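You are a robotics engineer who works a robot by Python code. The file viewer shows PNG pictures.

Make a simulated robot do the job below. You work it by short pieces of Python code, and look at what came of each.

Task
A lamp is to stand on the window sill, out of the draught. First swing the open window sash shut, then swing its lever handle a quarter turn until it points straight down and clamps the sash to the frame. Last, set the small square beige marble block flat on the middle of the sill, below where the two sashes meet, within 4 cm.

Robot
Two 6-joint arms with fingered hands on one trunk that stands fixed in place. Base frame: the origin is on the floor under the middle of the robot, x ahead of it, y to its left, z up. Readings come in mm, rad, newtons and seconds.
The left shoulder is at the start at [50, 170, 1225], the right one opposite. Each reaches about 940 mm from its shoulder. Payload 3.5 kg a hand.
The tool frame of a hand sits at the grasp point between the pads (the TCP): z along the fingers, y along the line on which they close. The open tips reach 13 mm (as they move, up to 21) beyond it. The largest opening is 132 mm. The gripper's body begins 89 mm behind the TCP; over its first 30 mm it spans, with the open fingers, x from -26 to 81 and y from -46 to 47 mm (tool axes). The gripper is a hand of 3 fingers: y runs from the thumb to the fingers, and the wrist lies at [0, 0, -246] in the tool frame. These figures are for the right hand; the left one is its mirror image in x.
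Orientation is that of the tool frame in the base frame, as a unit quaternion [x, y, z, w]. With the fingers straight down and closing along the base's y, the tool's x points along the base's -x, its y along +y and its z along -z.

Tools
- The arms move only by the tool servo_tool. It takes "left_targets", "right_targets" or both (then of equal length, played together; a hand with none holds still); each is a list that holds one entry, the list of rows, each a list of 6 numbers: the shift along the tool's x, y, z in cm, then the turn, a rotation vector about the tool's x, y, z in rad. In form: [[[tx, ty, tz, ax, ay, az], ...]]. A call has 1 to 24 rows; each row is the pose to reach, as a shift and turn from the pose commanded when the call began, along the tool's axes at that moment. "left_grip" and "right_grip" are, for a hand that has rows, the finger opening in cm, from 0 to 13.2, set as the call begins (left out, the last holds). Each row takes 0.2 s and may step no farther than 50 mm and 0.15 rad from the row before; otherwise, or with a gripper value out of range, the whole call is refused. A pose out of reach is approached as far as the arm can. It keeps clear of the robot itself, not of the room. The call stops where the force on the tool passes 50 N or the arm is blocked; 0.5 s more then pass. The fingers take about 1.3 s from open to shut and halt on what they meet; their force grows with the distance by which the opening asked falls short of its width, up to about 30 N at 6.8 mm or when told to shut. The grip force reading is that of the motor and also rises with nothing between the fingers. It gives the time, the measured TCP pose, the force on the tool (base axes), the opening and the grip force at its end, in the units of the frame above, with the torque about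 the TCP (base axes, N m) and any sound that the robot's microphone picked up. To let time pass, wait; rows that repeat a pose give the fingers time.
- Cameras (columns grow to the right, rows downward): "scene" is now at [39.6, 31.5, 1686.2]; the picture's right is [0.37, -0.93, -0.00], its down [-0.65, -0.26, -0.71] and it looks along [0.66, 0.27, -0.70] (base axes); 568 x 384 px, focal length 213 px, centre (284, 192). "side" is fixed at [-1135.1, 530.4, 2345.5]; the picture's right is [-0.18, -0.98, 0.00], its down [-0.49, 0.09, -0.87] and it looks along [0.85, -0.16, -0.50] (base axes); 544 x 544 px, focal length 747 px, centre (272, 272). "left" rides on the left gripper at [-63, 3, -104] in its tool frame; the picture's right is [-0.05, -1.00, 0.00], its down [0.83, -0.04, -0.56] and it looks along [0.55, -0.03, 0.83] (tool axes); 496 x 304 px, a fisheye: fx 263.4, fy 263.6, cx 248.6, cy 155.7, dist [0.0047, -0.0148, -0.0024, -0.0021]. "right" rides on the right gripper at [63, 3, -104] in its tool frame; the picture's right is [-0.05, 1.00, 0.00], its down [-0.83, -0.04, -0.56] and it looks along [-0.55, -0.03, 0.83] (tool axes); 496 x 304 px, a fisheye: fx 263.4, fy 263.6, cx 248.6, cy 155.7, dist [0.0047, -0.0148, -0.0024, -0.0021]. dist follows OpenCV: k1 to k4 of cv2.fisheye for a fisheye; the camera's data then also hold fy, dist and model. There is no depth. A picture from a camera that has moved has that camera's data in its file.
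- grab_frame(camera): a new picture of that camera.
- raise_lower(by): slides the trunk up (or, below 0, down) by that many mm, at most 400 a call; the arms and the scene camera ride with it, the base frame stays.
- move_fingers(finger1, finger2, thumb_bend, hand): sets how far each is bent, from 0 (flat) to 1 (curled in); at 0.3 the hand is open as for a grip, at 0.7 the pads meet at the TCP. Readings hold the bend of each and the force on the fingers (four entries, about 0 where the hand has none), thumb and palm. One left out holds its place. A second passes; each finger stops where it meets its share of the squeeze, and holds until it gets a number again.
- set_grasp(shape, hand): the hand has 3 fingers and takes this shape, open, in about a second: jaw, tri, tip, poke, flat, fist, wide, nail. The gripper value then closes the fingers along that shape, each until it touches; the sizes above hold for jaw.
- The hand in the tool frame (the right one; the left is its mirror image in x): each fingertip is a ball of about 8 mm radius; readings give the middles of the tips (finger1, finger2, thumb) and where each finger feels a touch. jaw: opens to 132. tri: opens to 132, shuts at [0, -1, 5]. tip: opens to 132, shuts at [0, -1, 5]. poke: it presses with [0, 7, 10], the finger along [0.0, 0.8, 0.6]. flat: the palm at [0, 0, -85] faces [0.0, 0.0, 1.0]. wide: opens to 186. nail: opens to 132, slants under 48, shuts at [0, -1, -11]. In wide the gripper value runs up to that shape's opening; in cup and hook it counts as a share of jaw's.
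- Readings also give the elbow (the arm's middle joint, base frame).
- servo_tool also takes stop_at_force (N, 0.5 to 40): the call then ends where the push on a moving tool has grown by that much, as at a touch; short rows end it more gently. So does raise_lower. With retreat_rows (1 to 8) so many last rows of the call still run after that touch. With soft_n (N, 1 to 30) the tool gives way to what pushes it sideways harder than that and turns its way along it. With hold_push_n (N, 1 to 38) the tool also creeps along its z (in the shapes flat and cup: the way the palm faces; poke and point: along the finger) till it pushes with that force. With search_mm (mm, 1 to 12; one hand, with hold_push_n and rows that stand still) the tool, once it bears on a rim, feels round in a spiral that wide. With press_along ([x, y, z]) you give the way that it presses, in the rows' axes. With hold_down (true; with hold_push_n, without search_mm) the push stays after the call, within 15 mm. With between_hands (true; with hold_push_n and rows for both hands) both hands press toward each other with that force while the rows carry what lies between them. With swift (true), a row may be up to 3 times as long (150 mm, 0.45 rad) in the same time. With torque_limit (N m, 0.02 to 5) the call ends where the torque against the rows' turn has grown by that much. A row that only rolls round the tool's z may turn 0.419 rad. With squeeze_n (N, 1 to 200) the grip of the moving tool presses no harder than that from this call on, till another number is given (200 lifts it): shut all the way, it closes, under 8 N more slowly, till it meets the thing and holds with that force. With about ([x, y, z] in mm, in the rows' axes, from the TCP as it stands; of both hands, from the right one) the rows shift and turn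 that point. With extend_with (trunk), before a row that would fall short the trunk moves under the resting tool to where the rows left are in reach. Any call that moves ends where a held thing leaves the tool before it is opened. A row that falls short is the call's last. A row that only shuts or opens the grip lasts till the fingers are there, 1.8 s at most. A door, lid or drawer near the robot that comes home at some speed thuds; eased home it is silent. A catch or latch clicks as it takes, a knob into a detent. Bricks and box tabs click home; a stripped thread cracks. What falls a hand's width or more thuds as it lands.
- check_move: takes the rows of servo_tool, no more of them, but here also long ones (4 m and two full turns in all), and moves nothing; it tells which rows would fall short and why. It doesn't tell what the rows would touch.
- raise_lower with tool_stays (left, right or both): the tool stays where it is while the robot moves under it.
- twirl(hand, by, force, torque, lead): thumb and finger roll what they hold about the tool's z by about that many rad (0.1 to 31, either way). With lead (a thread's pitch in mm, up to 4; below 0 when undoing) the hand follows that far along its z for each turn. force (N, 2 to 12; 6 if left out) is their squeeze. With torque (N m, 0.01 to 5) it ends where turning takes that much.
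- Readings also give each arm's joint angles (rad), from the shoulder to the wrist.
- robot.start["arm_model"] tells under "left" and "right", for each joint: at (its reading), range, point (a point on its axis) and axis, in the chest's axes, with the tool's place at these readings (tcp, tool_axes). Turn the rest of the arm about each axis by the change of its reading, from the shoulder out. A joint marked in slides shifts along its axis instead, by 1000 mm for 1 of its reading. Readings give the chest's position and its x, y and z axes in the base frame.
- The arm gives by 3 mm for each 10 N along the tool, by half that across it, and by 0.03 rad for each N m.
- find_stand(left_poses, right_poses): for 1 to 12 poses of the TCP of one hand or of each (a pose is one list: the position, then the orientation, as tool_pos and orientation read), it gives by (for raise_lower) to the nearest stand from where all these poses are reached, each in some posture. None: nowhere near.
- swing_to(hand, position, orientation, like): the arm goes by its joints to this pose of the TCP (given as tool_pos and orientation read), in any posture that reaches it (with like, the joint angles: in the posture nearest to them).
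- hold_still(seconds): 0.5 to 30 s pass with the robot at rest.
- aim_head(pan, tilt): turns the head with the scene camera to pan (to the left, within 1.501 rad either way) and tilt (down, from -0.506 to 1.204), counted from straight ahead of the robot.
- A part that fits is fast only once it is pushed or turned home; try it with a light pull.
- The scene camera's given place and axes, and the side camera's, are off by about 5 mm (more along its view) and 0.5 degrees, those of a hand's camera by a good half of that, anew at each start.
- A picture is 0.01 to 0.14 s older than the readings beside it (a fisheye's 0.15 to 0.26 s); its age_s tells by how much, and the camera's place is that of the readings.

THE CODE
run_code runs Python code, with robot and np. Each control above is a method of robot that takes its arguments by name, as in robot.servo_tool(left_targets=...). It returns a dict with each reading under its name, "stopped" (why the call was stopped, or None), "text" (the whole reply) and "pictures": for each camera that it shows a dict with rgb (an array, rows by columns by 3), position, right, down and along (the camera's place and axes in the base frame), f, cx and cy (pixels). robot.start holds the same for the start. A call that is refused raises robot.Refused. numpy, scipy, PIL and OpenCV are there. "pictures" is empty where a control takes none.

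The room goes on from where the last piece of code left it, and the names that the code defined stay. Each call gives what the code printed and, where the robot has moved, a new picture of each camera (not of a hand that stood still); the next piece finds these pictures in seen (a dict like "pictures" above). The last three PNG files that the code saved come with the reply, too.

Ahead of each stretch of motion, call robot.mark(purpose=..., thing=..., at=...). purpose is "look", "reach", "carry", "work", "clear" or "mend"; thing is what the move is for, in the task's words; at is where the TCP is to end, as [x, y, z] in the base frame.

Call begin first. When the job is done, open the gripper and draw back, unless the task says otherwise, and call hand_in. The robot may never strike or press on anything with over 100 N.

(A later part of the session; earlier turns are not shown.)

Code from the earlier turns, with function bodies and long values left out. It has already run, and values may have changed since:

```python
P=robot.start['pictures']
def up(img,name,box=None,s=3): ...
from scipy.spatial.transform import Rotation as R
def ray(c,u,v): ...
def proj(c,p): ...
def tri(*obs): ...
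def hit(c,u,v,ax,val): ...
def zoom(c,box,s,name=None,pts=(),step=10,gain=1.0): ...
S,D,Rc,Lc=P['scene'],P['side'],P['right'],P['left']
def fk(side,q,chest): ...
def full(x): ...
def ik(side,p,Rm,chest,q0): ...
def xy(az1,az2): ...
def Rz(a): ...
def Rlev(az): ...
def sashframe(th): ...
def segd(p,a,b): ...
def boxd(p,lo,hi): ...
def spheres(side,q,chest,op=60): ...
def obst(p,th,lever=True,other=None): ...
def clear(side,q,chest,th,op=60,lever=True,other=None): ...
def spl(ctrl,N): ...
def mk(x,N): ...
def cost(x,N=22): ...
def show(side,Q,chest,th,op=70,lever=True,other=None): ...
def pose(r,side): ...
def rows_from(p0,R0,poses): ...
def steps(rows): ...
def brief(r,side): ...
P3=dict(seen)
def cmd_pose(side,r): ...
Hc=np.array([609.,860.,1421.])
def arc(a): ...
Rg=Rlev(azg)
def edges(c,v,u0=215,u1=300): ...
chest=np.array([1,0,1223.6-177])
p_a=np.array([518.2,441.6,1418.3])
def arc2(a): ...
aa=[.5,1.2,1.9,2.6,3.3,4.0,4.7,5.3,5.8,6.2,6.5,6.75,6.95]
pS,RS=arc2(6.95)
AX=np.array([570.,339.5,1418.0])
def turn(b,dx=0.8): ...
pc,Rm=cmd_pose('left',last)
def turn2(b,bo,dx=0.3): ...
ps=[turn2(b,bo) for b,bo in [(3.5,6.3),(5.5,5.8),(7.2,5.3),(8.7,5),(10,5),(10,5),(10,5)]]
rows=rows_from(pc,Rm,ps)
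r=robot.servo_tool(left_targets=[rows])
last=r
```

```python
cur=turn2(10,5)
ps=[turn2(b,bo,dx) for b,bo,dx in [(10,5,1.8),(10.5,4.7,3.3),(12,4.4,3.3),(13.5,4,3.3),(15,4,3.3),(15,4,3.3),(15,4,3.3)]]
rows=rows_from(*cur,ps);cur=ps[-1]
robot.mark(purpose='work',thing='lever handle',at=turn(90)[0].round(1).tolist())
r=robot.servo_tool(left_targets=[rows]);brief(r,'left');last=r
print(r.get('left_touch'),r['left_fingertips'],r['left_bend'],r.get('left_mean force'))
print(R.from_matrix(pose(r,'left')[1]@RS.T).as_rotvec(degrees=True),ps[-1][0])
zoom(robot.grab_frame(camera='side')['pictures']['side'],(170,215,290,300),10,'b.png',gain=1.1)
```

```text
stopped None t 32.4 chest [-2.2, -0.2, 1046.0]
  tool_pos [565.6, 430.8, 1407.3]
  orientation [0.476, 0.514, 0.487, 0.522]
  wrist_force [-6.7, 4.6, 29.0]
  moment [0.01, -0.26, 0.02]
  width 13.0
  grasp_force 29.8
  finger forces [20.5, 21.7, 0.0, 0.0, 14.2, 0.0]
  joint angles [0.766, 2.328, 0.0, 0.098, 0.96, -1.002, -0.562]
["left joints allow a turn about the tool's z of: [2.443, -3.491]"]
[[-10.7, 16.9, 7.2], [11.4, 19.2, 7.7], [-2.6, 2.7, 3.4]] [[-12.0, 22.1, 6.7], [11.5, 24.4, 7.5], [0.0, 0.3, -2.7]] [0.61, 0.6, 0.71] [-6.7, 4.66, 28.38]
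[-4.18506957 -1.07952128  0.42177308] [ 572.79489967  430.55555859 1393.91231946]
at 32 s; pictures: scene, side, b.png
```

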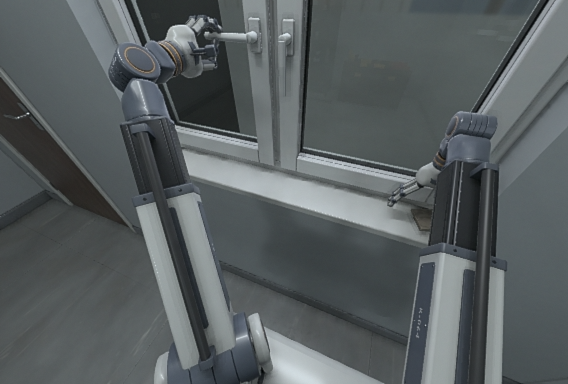

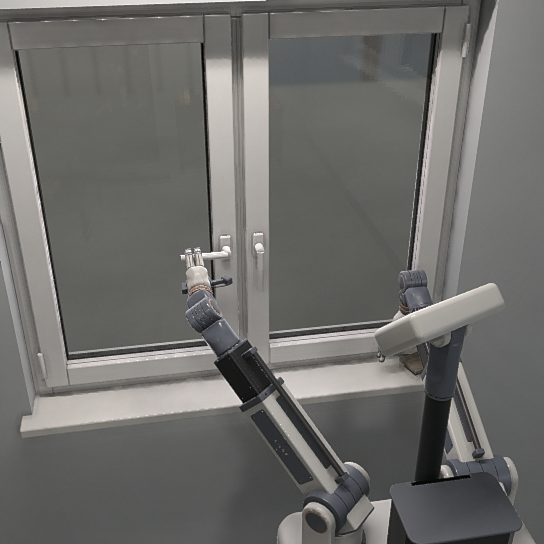

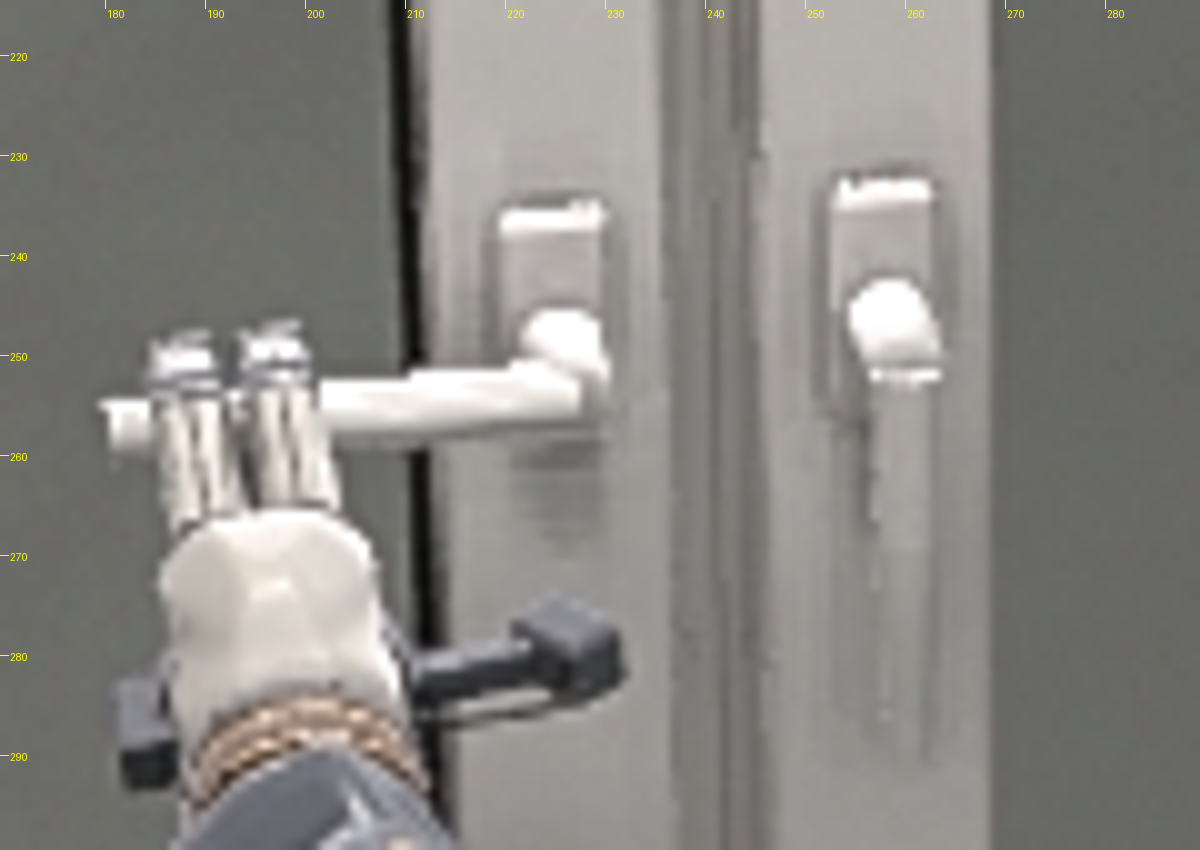

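```python
Ds=[robot.grab_frame(camera='side')['pictures']['side'] for _ in range(4)]
Dn=dict(Ds[0]);Dn['rgb']=np.mean([d['rgb'] for d in Ds],axis=0)
zoom(Dn,(30,310,430,400),4,'a.png',gain=1.1,step=20)
zoom(Dn,(0,0,480,70),3,'b.png',gain=1.1,step=20)
Ss=[robot.grab_frame(camera='scene')['pictures']['scene'] for _ in range(4)]
Sn=dict(Ss[0]);Sn['rgb']=np.mean([d['rgb'] for d in Ss],axis=0)
zoom(Sn,(200,0,340,190),6,'c.png',gain=1.2)
```

```text
at 32 s; pictures: a.png, b.png, c.png
```

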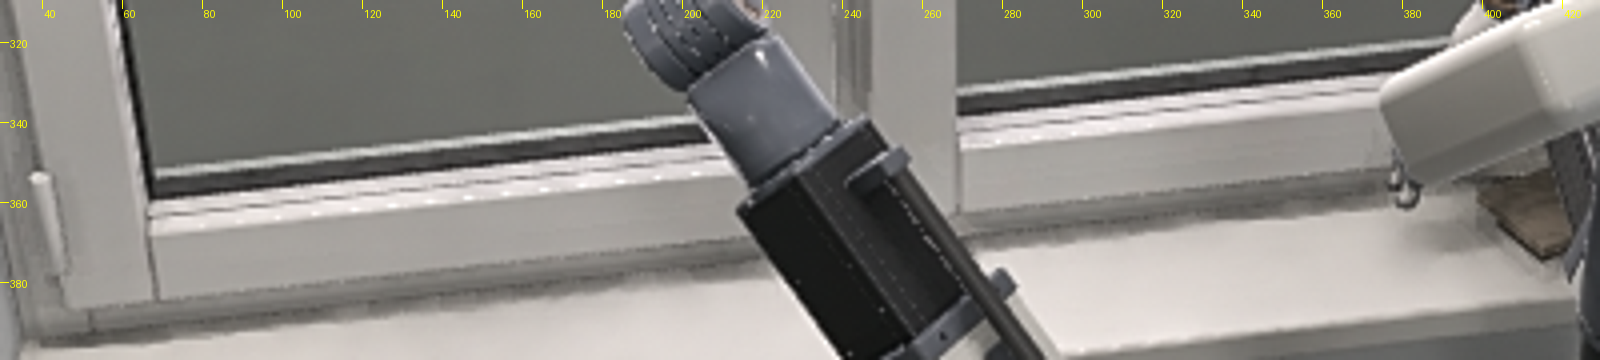

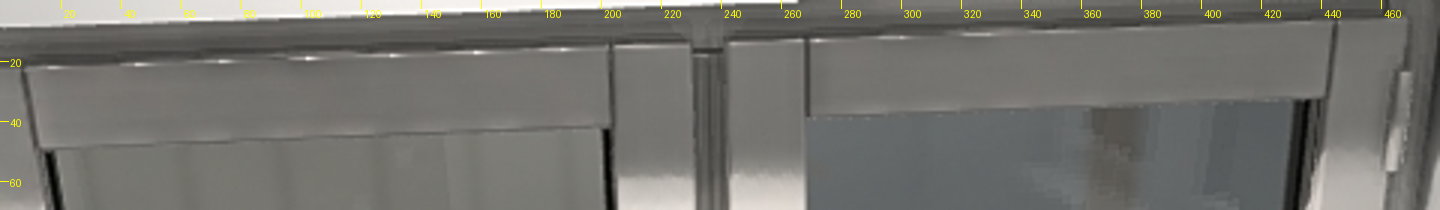

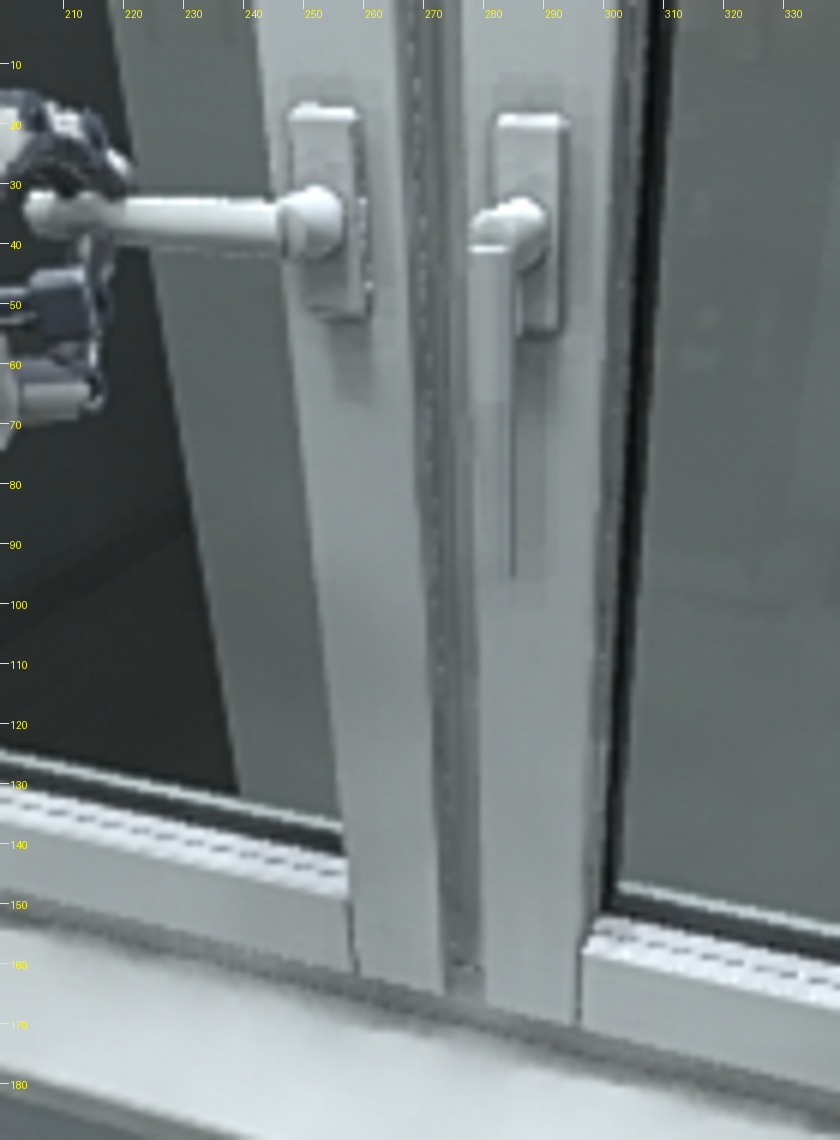

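```python
def edge_line(c,us,vf,w=2.5,sign=1):
    g=np.asarray(c['rgb']).astype(float).mean(2);out=[]
    for u in us:
        v0=vf(u);vs=np.arange(int(round(v0-w)),int(round(v0+w))+1)
        d=sign*(g[vs+1,u]-g[vs,u]);d=np.maximum(d,0)**2
        out.append((u,((vs+.5)*d).sum()/d.sum()))
    return np.array(out)
for nm,c,segs,vf in [('side',Dn,[range(72,200),range(272,370)],lambda u:359.3-(u-68)*(359.3-338.3)/(270-68)),
                     ('scene',Sn,[range(178,255),range(303,385)],lambda u:142.3+(u-256)*.215)]:
    for sg in segs:
        e=edge_line(c,sg,vf,2,1);pts=np.array([hit(c,u,v,2,1072) for u,v in e])
        k=np.polyfit(pts[:,1],pts[:,0],1);print(nm,'y',pts[[0,-1],1],'slope deg',np.degrees(k[0]).round(3),'x at y=293',np.polyval(k,293).round(2),'rms',np.std(pts[:,0]-np.polyval(k,pts[:,1])).round(2))
# look again at the open sash's edge and the rose for any catch or button
zoom(P3['scene'],(160,40,300,130),9,'a.png',gain=1.3)
zoom(P['side'],(200,200,275,320),9,'b.png',gain=1.2)
```

```text
side y [779.  418.1] slope deg 0.166 x at y=293 653.47 rms 0.67
side y [201.9 -95.7] slope deg 0.121 x at y=293 653.29 rms 0.68
scene y [767.8 406.1] slope deg -0.786 x at y=293 658.06 rms 0.93
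scene y [209.1 -67.6] slope deg -0.728 x at y=293 657.88 rms 0.75
at 32 s; pictures: a.png, b.png
```

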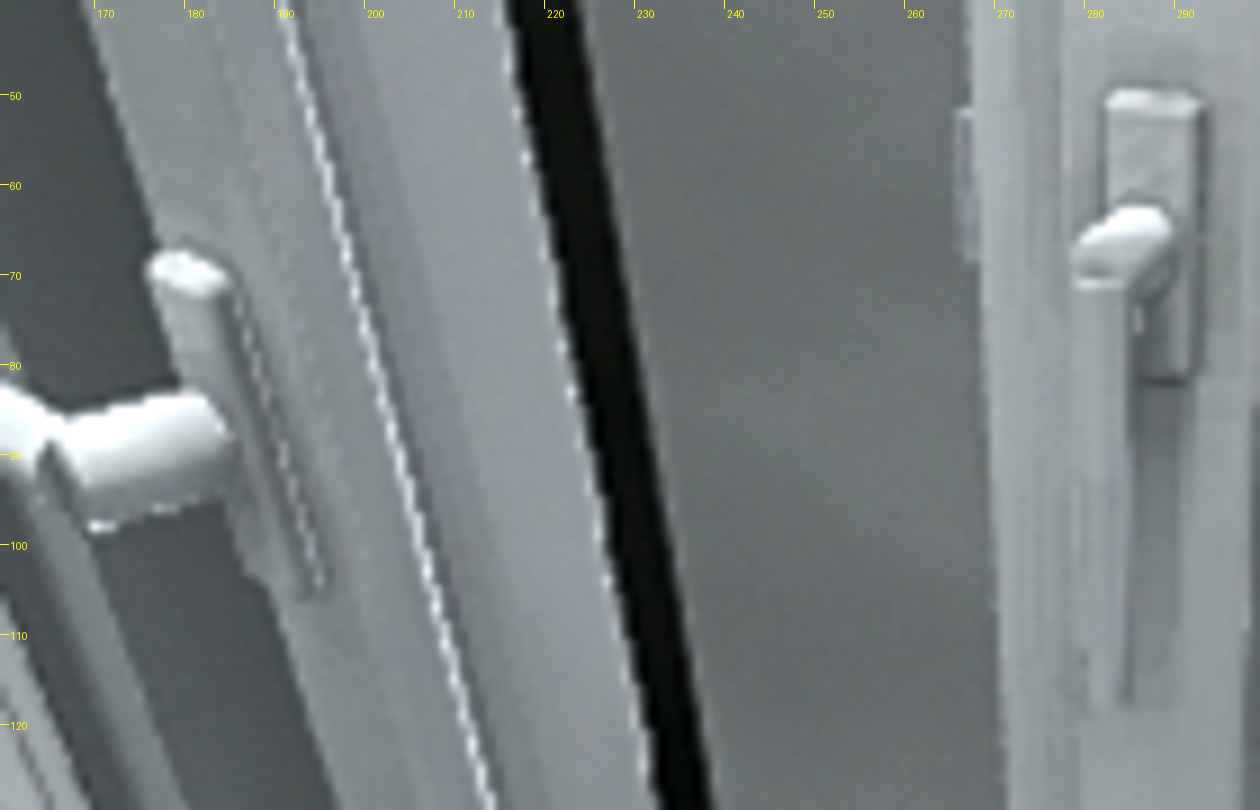

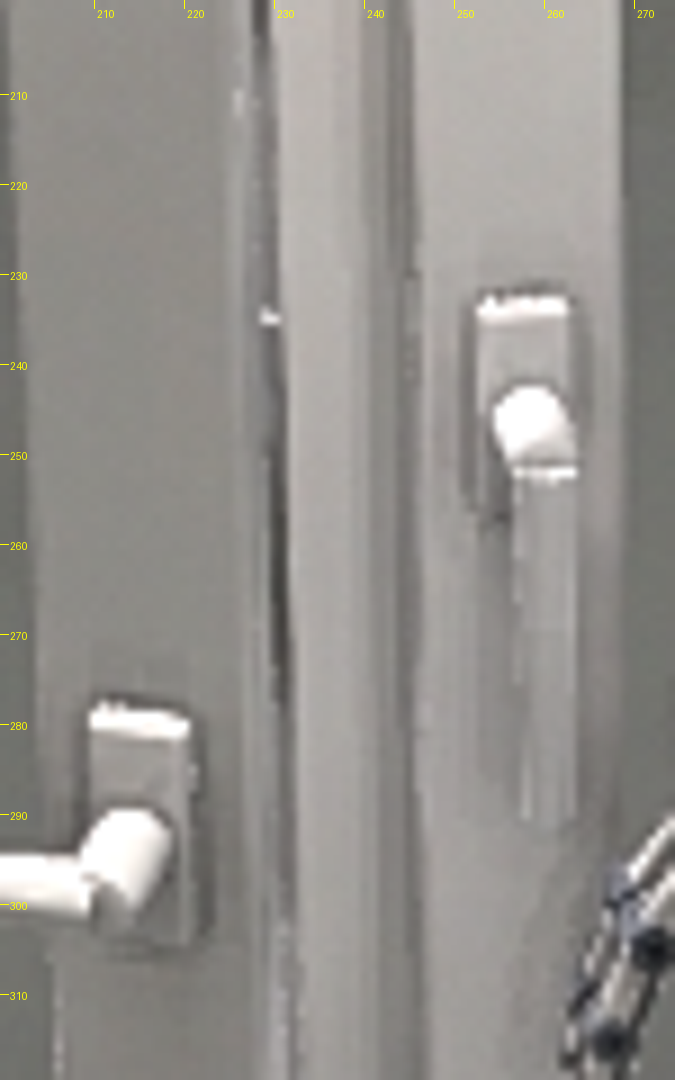

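```python
ps=[turn2(b,bo,dx) for b,bo,dx in [(15.5,4,5),(16.3,4,6.5),(17.3,4,7),(18.5,4,7),(19.7,4,7),(20.7,4,7),(20.7,4,7),(20.7,4,7)]]
ps=[(p+np.array([0,2.5,0]),Rm) for p,Rm in ps]
rows=rows_from(*cur,ps);cur=ps[-1]
robot.mark(purpose='work',thing='lever handle',at=turn(90)[0].round(1).tolist())
r=robot.servo_tool(left_targets=[rows]);brief(r,'left');last=r
print(r.get('left_touch'),r['left_fingertips'],r['left_bend'],r.get('left_mean force'))
print(R.from_matrix(pose(r,'left')[1]@RS.T).as_rotvec(degrees=True),ps[-1][0])
zoom(robot.grab_frame(camera='side')['pictures']['side'],(170,215,290,300),10,'b.png',gain=1.1)
zoom(robot.grab_frame(camera='left')['pictures']['left'],(110,0,400,260),4,'a.png',gain=1.2)
```

```text
stopped None t 34.1 chest [-3.2, -0.2, 1045.6]
  tool_pos [564.9, 432.1, 1402.3]
  orientation [0.472, 0.512, 0.488, 0.526]
  wrist_force [-12.5, 5.0, 31.6]
  moment [-0.13, -0.46, 0.02]
  width 13.1
  grasp_force 30.3
  finger forces [22.7, 22.3, 0.0, 0.1, 12.9, 0.0]
  joint angles [0.764, 2.314, 0.0, 0.093, 0.97, -0.986, -0.576]
["left joints allow a turn about the tool's z of: [2.443, -3.491]"]
[[-10.7, 19.8, 7.6], [11.6, 20.8, 7.3], [-1.8, 5.0, 3.6]] [[-12.4, 25.0, 6.7], [11.8, 25.3, 8.1], [-0.2, 2.5, -4.9]] [0.59, 0.59, 0.74] [-11.81, 5.12, 32.19]
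[-4.4746845  -1.70983551  0.36449377] [ 576.49489967  430.21295835 1384.98780402]
at 34 s; pictures: scene, left, side, b.png, a.png
```

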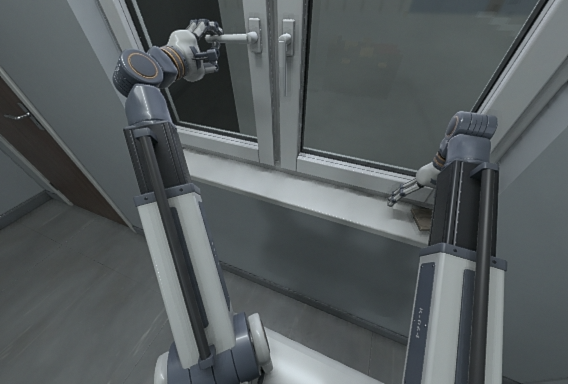

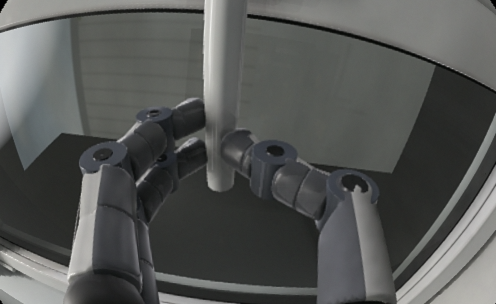

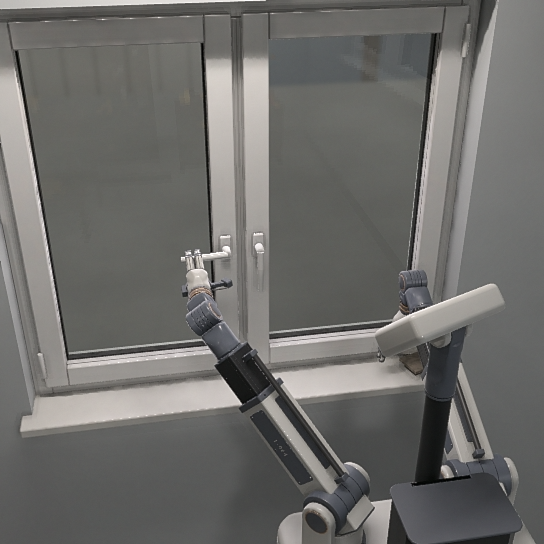

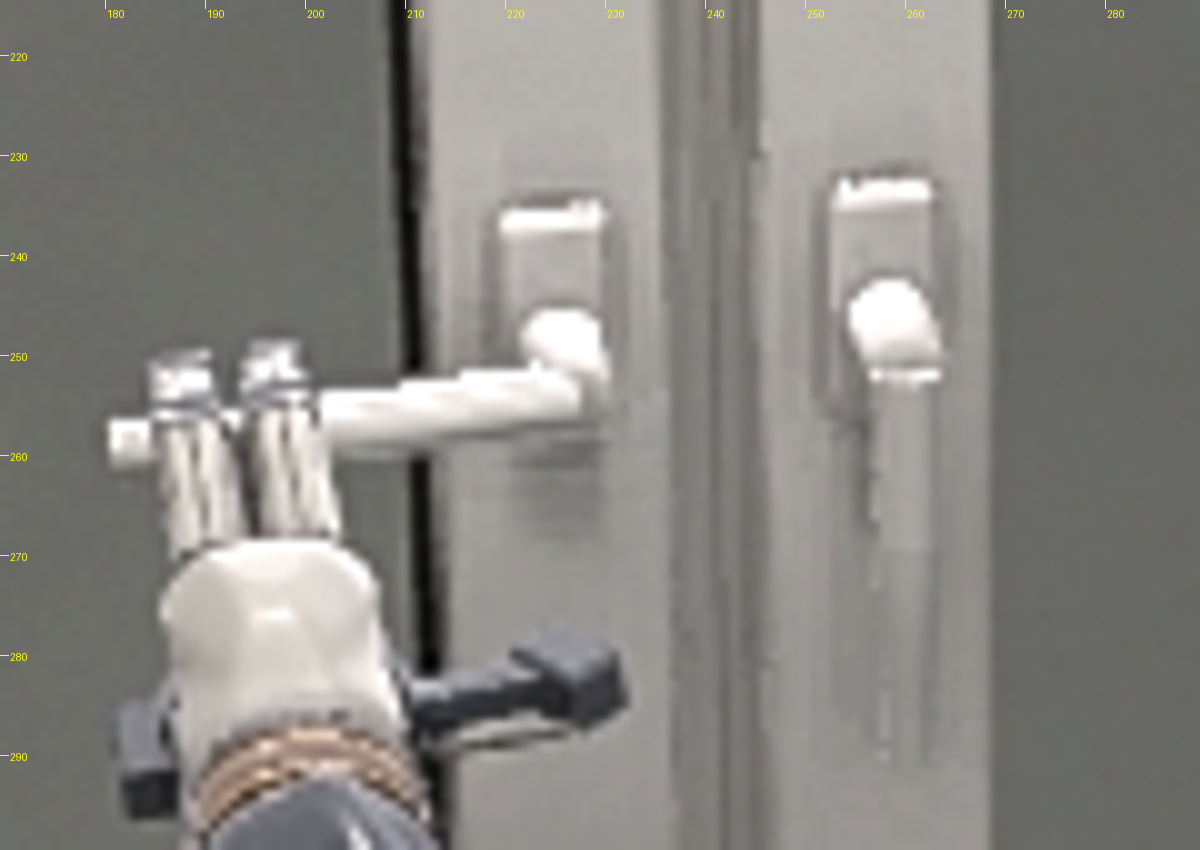

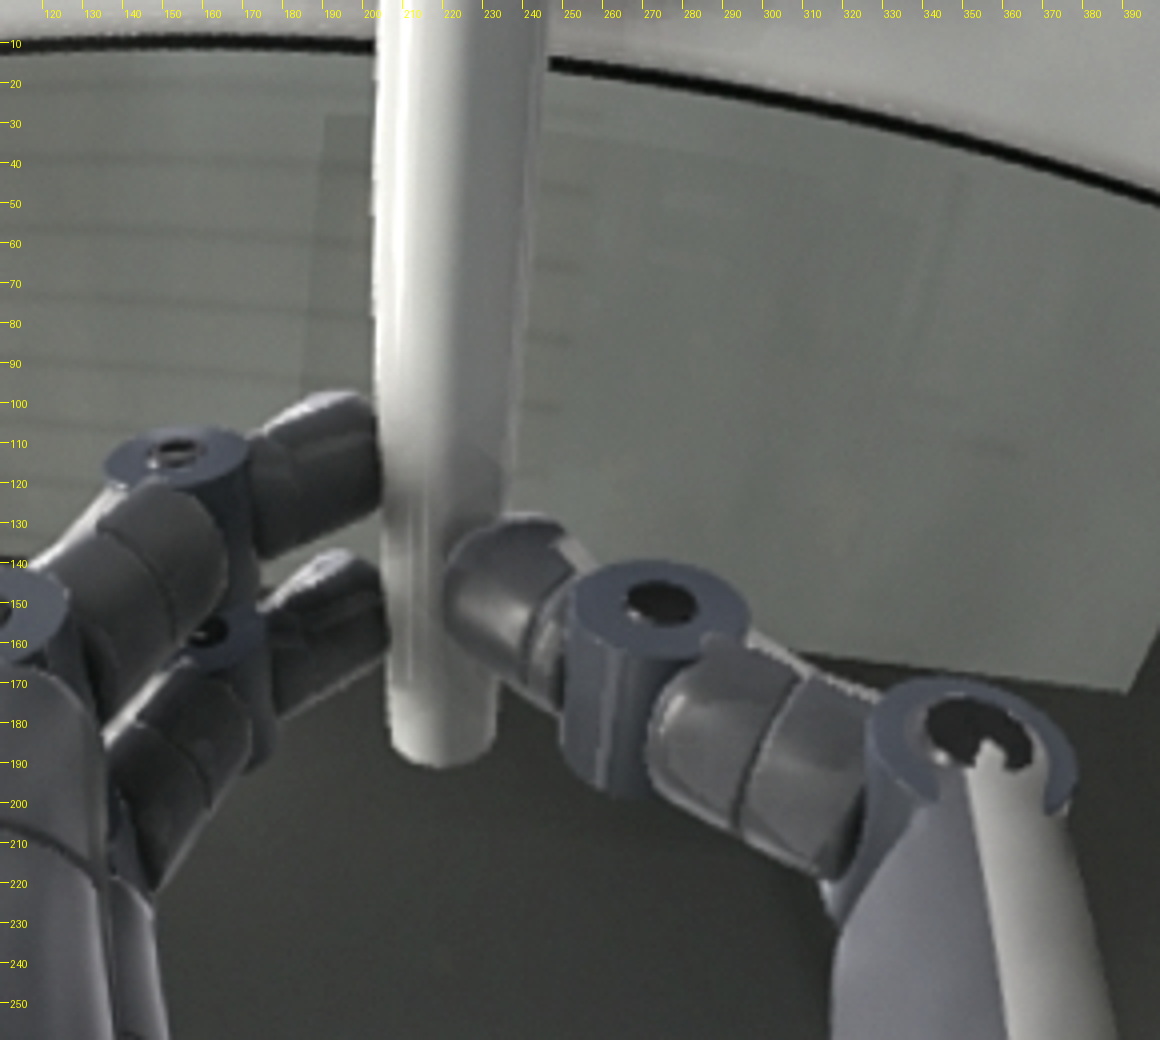

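```python
base=cur
def turn3(d,dx=0):
    M=R.from_euler('x',-d,degrees=True).as_matrix();return AX+M@(base[0]-AX)+np.array([dx,0,0]),M@base[1]
print(robot.check_move(left_targets=[rows_from(*cur,[turn3(d) for d in (20,40,60,75,85,90,95)])])['text'])
ps=[turn3(d,-min(1.5,d/8)) for d in (2,5.5,9.5,13.5,17.5,21.5,25.5,29,31)]
rows=rows_from(*cur,ps);cur=ps[-1]
robot.mark(purpose='work',thing='lever handle',at=turn(90)[0].round(1).tolist())
r=robot.servo_tool(left_targets=[rows]);brief(r,'left');last=r
def rep(r):
    p,Rm=pose(r,'left')
    print(r.get('left_touch'),r['left_fingertips'],r['left_bend'],'F tool',(Rm.T@r['left_wrist_force']).round(1))
    print(R.from_matrix(Rm@RS.T).as_rotvec(degrees=True).round(1),'cmd',cur[0].round(1))
rep(r)
zoom(robot.grab_frame(camera='side')['pictures']['side'],(170,225,290,315),9,'b.png',gain=1.1)
zoom(robot.grab_frame(camera='left')['pictures']['left'],(110,0,400,260),3,'a.png',gain=1.2)
```

```text
left hand would fall short: row 5, 6, 7 (row 5: joint 3 at its end (1 is at the shoulder); short by 5.0 mm and 0.052 rad; the last pose is in reach with the trunk moved by -50.0 mm; with extend_with the robot looks for a place from which the rows are in reach)
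left fingertips at the last pose, as now bent (base frame): [[583.0, 325.0, 1339.0], [584.0, 321.0, 1316.0], [572.0, 300.0, 1331.0]]
stopped None t 36.4 chest [-1.1, 0.6, 1046.5]
  tool_pos [564.1, 410.4, 1355.7]
  orientation [0.316, 0.621, 0.334, 0.635]
  wrist_force [-11.0, 19.3, 25.5]
  moment [-0.13, -0.33, 0.26]
  width 12.6
  grasp_force 30.2
  finger forces [22.7, 22.2, 0.0, 0.0, 13.3, 0.0]
  joint angles [0.71, 2.274, 0.0, 0.049, 0.932, -0.923, -0.045]
["left joints allow a turn about the tool's z of: [2.967, -2.967]"]
[[-12.7, 21.2, 8.2], [11.9, 20.6, 8.1], [-1.1, 4.6, 3.5]] [[-12.4, 25.0, 6.7], [11.8, 25.3, 8.1], [-0.1, 4.0, -4.1]] [0.59, 0.59, 0.75] F tool [  1.   32.3 -10. ]
[-35.3  -1.8   0.5] cmd [ 575.   400.3 1343. ]
at 36 s; pictures: scene, left, side, b.png, a.png
```

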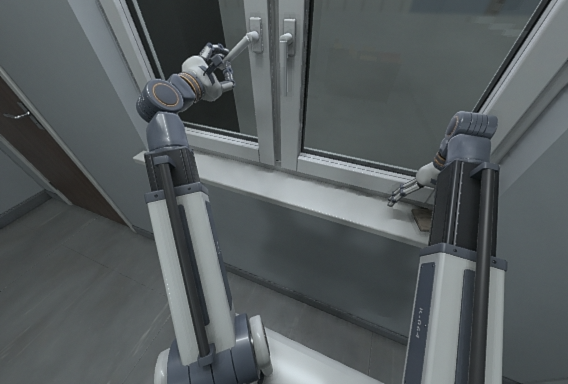

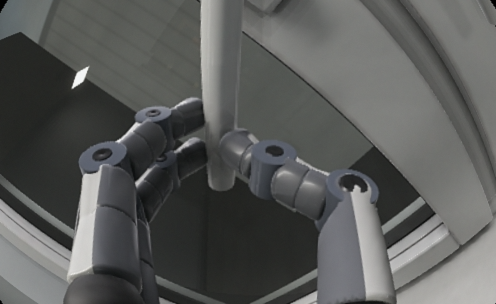

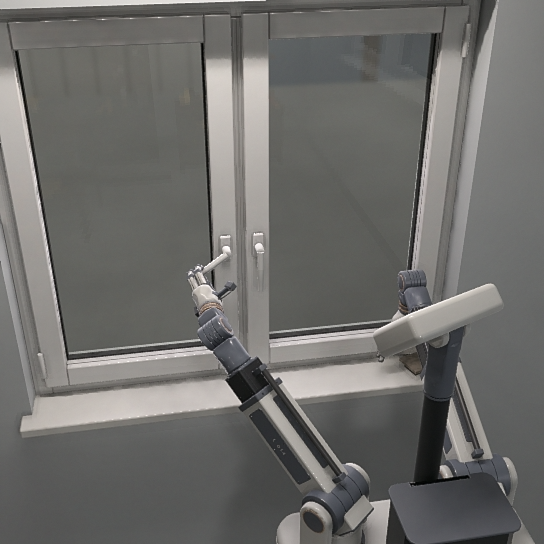

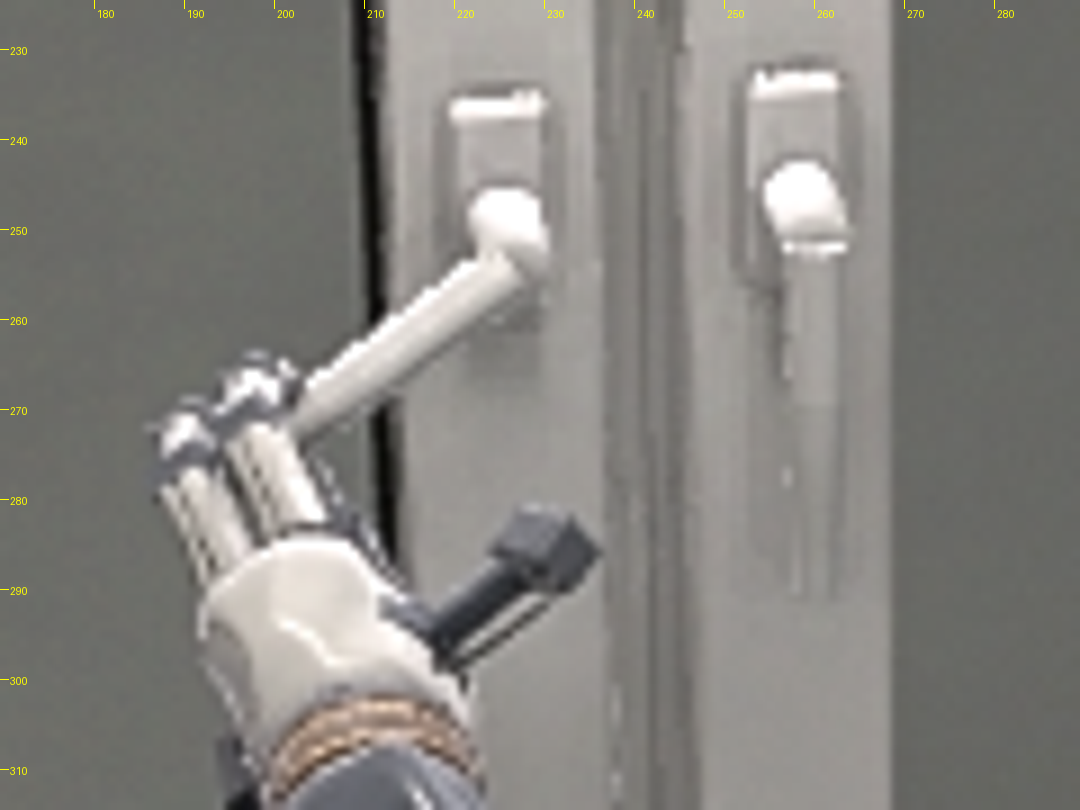

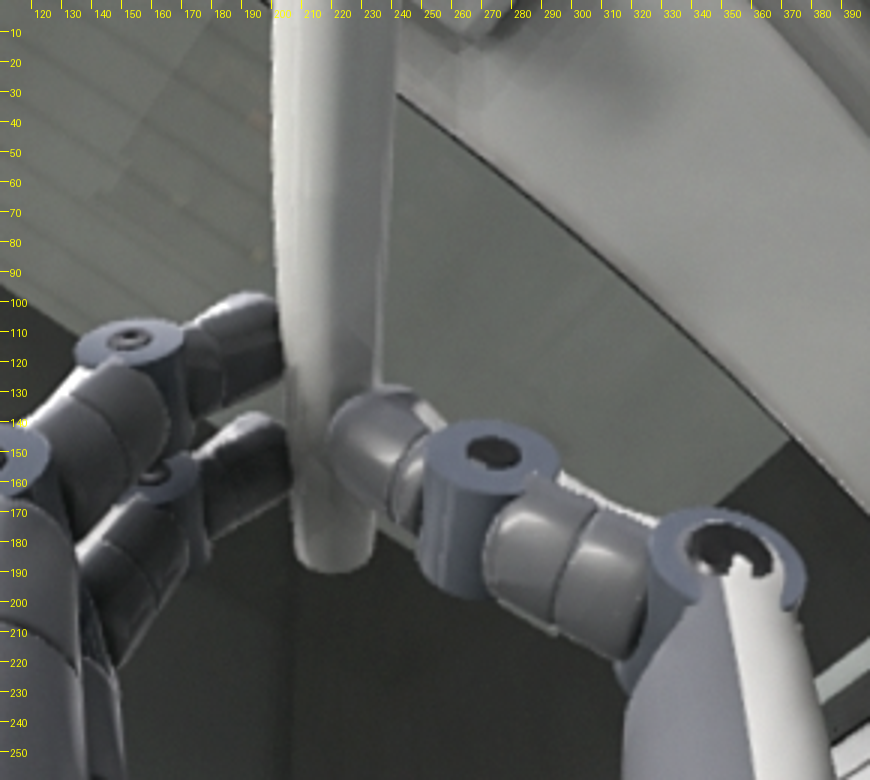

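```python
def turn4(d,dx=-1.5):
    p,Rm=turn3(d,dx);t=np.clip((d-40)/48,0,1.15);sk=8*t
    R2=Rm@R.from_euler('y',sk,degrees=True).as_matrix()
    return p+(Rm-R2)@np.array([0,0,8.]),R2
q=np.array(last['left_joint angles'])
for d in (31,50,70,80,85,88,92):
    q,e=ik('left',*turn4(d),chest,q);print(d,q.round(3),turn4(d)[0].round())
print(robot.check_move(left_targets=[rows_from(*cur,[turn4(d) for d in (40,60,75,85,88,91,94)])])['text'])
ps=[turn4(d,-1.5-min(1.5,(d-31)/20)) for d in (33,36.5,40.5,44.5,48.5,52.5,56.5,60.5,64,66)]
rows=rows_from(*cur,ps);cur=ps[-1]
robot.mark(purpose='work',thing='lever handle',at=turn(90)[0].round(1).tolist())
r=robot.servo_tool(left_targets=[rows]);brief(r,'left');last=r;rep(r)
zoom(robot.grab_frame(camera='side')['pictures']['side'],(170,225,290,315),9,'b.png',gain=1.1)
zoom(robot.grab_frame(camera='left')['pictures']['left'],(110,0,400,260),3,'a.png',gain=1.2)
```

```text
31 [ 0.692  2.253  0.     0.047  0.925 -0.932 -0.057] [ 575.  400. 1343.]
50 [ 0.619  2.264  0.     0.026  0.809 -0.903  0.352] [ 575.  372. 1327.]
70 [ 0.529  2.307  0.     0.018  0.643 -0.938  0.829] [ 575.  339. 1322.]
80 [ 0.49   2.333  0.     0.02   0.586 -0.976  1.051] [ 575.  323. 1324.]
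85 [ 0.474  2.345  0.     0.022  0.566 -0.997  1.157] [ 575.  315. 1326.]
88 [ 0.464  2.353  0.     0.024  0.557 -1.011  1.218] [ 575.  310. 1327.]
92 [ 0.453  2.363  0.     0.026  0.549 -1.029  1.297] [ 575.  303. 1330.]
every row is in reach
left fingertips at the last pose, as now bent (base frame): [[583.0, 326.0, 1339.0], [580.0, 323.0, 1315.0], [570.0, 303.0, 1332.0]]
stopped None t 38.8 chest [-1.9, 4.3, 1045.9]
  tool_pos [564.3, 359.0, 1329.1]
  orientation [0.105, 0.718, 0.136, 0.674]
  wrist_force [-11.1, 31.9, 10.8]
  moment [-0.11, -0.26, 0.37]
  width 12.6
  grasp_force 29.8
  finger forces [23.5, 20.6, 0.1, 0.0, 12.4, 0.0]
  joint angles [0.564, 2.32, 0.0, 0.017, 0.654, -0.925, 0.757]
["left joints allow a turn about the tool's z of: [3.665, -2.269]"]
[[-12.5, 21.2, 7.4], [10.9, 19.7, 8.3], [2.0, 5.4, 4.0]] [[-11.5, 26.1, 6.4], [11.8, 25.3, 8.1], [-0.1, 4.0, -4.1]] [0.59, 0.59, 0.75] F tool [ 1.3 34.  -9.9]
[-70.3   0.9   4.8] cmd [ 573.5  346.  1322.3]
at 39 s; pictures: scene, left, side, b.png, a.png
```

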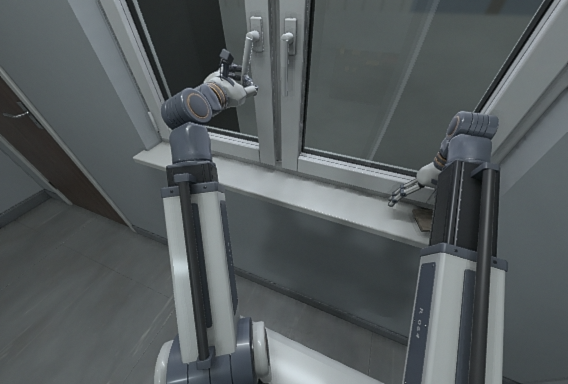

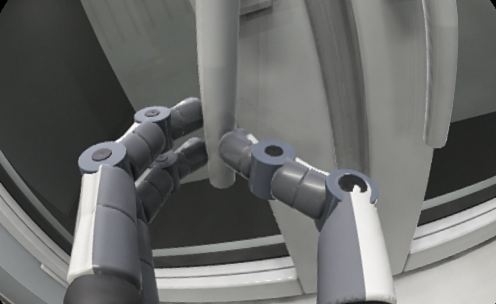

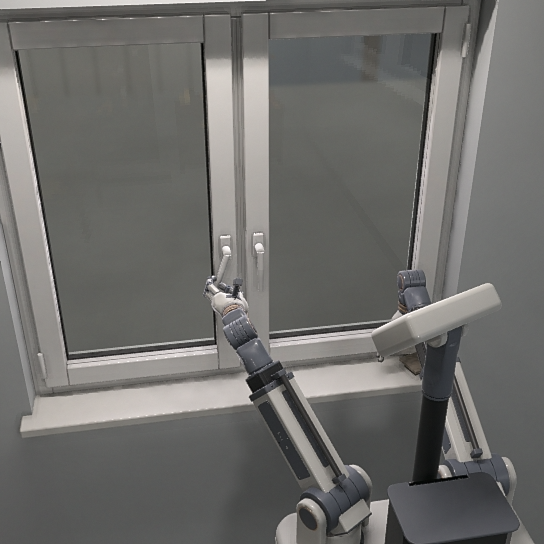

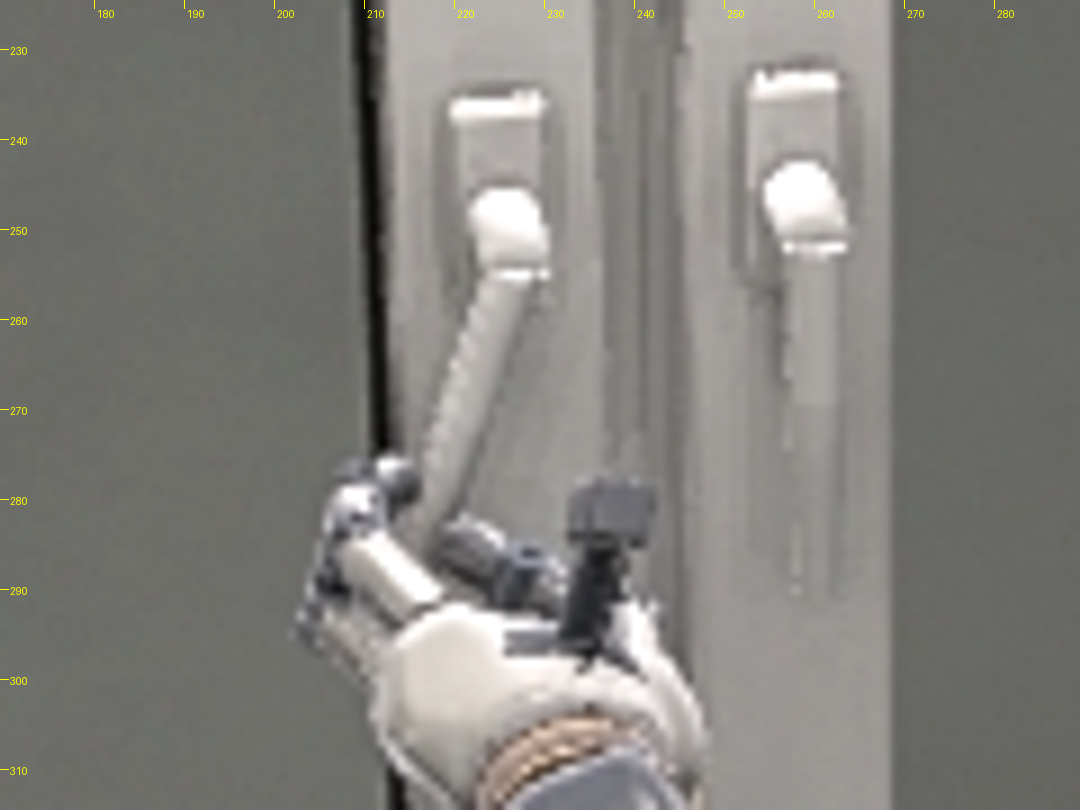

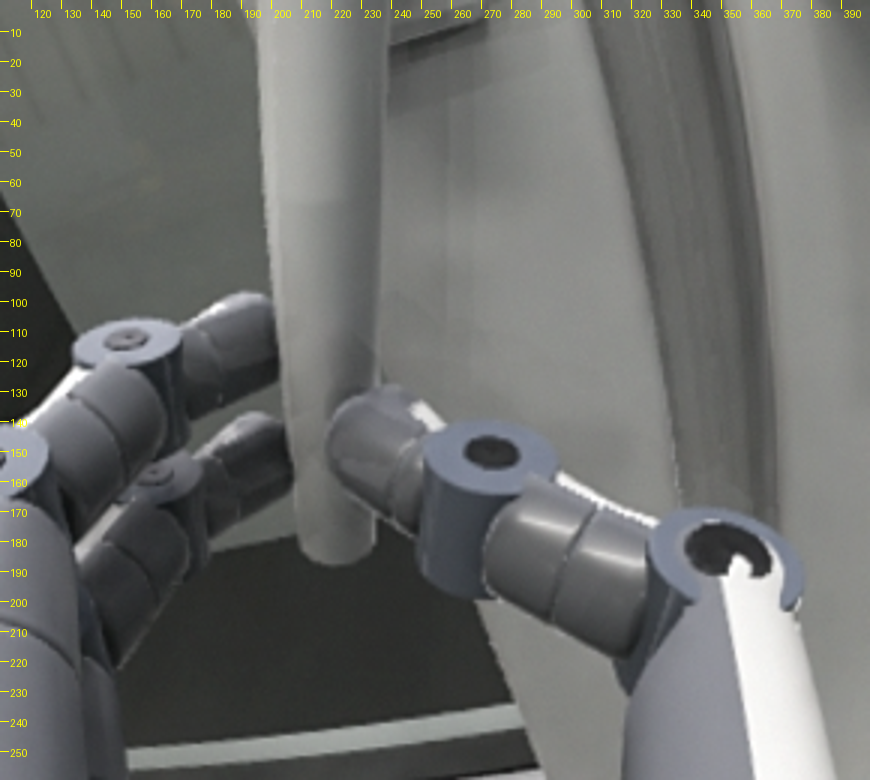

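```python
a=hit(D,227,255,0,565);b=hit(D,216.5,280,0,565);print(a,b,np.degrees(np.arctan2(a[2]-b[2],b[1]-a[1])))
ps=[turn4(d,-3-min(.7,(d-66)/20)) for d in (68,71.5,75.5,79,82,84.5,86.3,87.5,87.5)]
rows=rows_from(*cur,ps);cur=ps[-1]
robot.mark(purpose='work',thing='lever handle',at=[564,326,1328])
r=robot.servo_tool(left_targets=[rows]);brief(r,'left');last=r;rep(r)
zoom(robot.grab_frame(camera='side')['pictures']['side'],(190,225,290,315),10,'b.png',gain=1.1)
zoom(robot.grab_frame(camera='scene')['pictures']['scene'],(200,0,320,120),8,'a.png',gain=1.2)
```

```text
[ 565.   337.1 1414.2] [ 565.   367.3 1341.9] 67.32951048083966
stopped None t 40.7 chest [-0.2, 5.5, 1045.9]
  tool_pos [566.3, 329.2, 1330.0]
  orientation [-0.021, 0.751, 0.004, 0.66]
  wrist_force [-11.3, 38.7, 2.4]
  moment [0.22, -0.13, 0.5]
  width 14.0
  grasp_force 30.1
  finger forces [23.5, 23.3, 0.0, 0.0, 9.2, 0.0]
  joint angles [0.487, 2.37, 0.0, 0.023, 0.534, -1.012, 1.22]
["left joints allow a turn about the tool's z of: [4.189, -1.745]", 'heard: thud']
[[-11.1, 22.2, 7.1], [12.0, 21.5, 8.0], [-3.7, 6.7, 4.1]] [[-12.4, 26.6, 7.4], [12.3, 27.1, 7.4], [-0.4, 4.0, -5.0]] [0.58, 0.58, 0.75] F tool [ -1.9  39.  -10.2]
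[-91.2   4.4   7.6] cmd [ 572.9  310.5 1327. ]
at 41 s; pictures: scene, left, side, b.png, a.png
```

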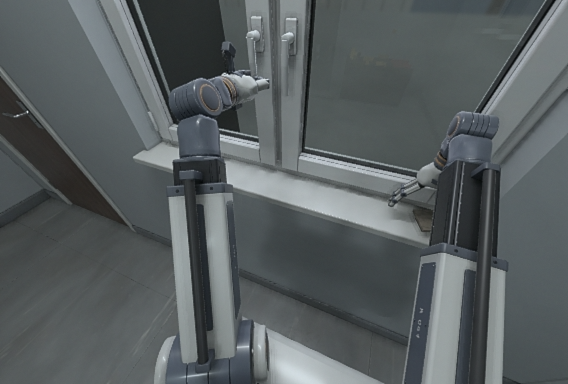

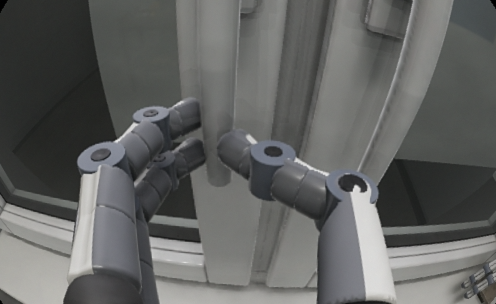

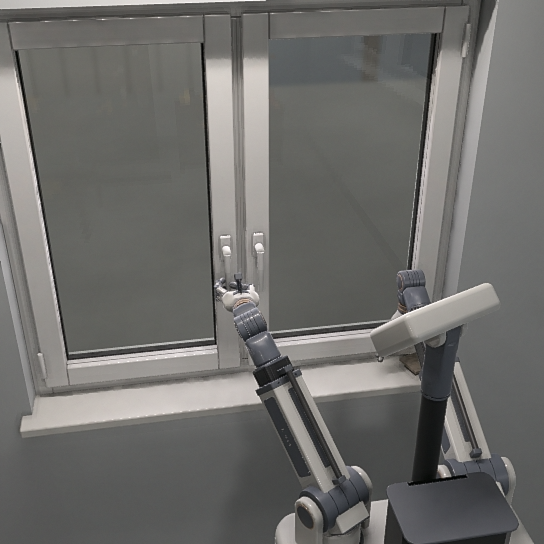

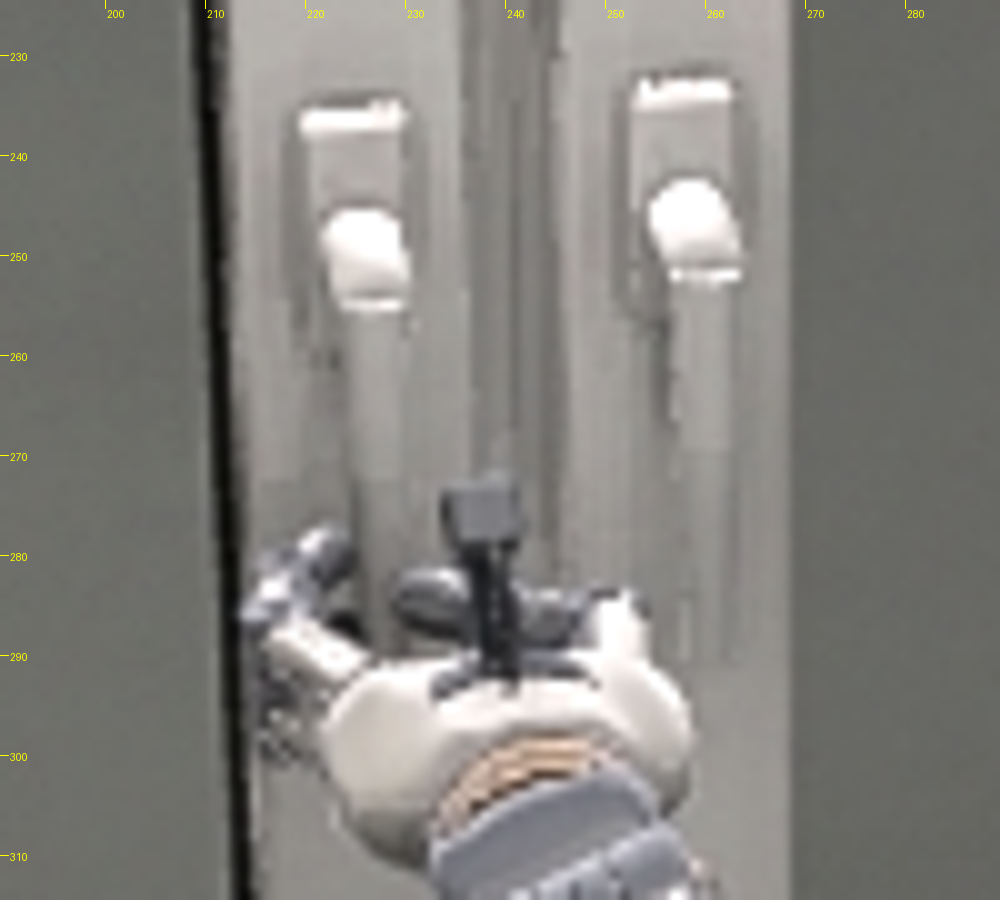

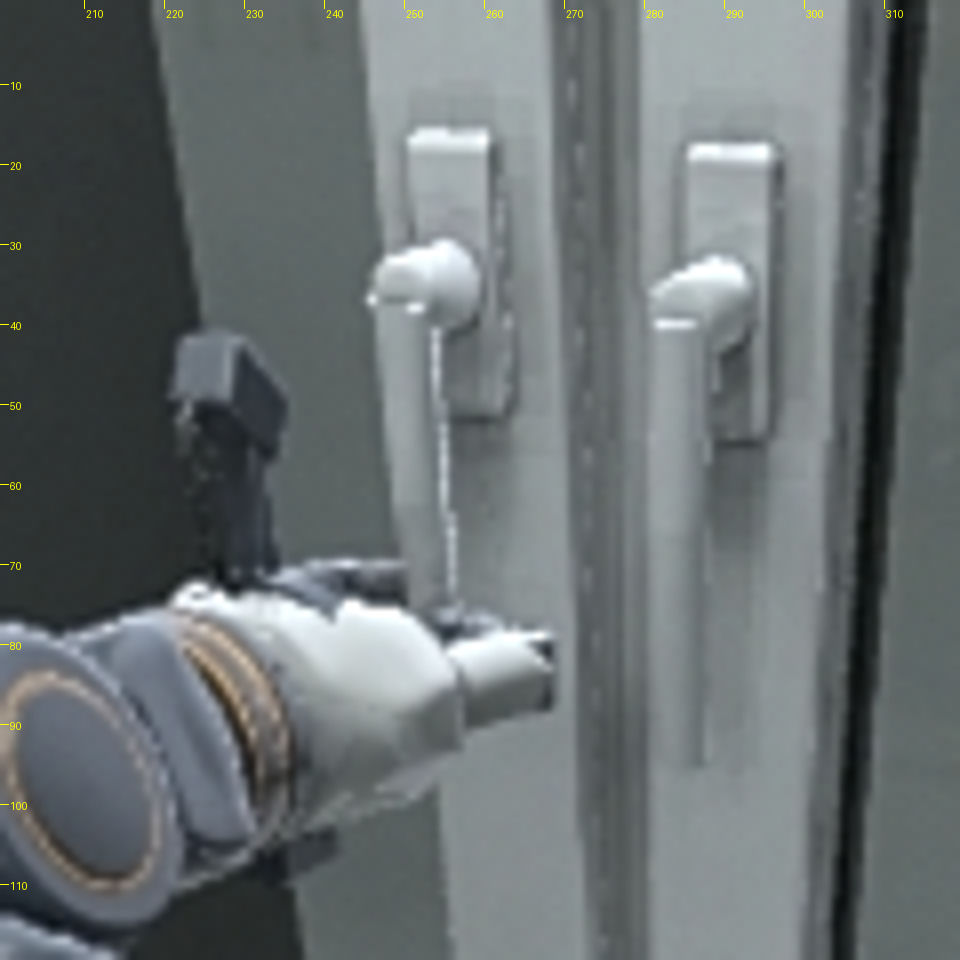

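```python
Ds=[robot.grab_frame(camera='side')['pictures']['side'] for _ in range(4)]
Dn=dict(Ds[0]);Dn['rgb']=np.mean([d['rgb'] for d in Ds],axis=0)
Ss=[robot.grab_frame(camera='scene')['pictures']['scene'] for _ in range(4)]
Sn=dict(Ss[0]);Sn['rgb']=np.mean([d['rgb'] for d in Ss],axis=0)
g=Sn['rgb'].mean(2);pts=[]
for v in range(42,74):
    seg=g[v,251:259];k=seg.argmax();w=np.maximum(seg-np.median(seg),0)**2;pts.append(hit(Sn,251+(w*np.arange(8)).sum()/w.sum(),v,0,566))
pts=np.array(pts);print('highlight line tilt deg',np.degrees(np.polyfit(pts[:,2],pts[:,1],1)[0]),pts[[0,-1]])
print('stile edge',hit(Sn,268.3,5,0,612),hit(Sn,273,118,0,612))
print('R lever',hit(Sn,284.3,42,0,566),hit(Sn,284.2,94,0,566))
Lh=np.mean([robot.grab_frame(camera='left')['pictures']['left']['rgb'] for _ in range(3)],axis=0);L=robot.grab_frame(camera='left')['pictures']['left'];L['rgb']=(Lh-50)*1.0
zoom(L,(130,0,470,280),4,'a.png',gain=2.2)
Dn['rgb']=(Dn['rgb']-90);zoom(Dn,(205,225,275,300),12,'b.png',gain=2.4,pts=[[565,337.3,z] for z in (1410,1380,1350,1330)]+[[565,250,z] for z in (1410,1380,1350,1330,1300)])
```

```text
highlight line tilt deg 2.795773843322898 [[ 566.   329.9 1406.2]
 [ 566.   330.  1340.6]]
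stile edge [ 612.   309.4 1469.3] [ 612.   307.  1204.3]
R lever [ 566.   251.8 1411.6] [ 566.   251.4 1299.9]
at 41 s; pictures: a.png, b.png
```

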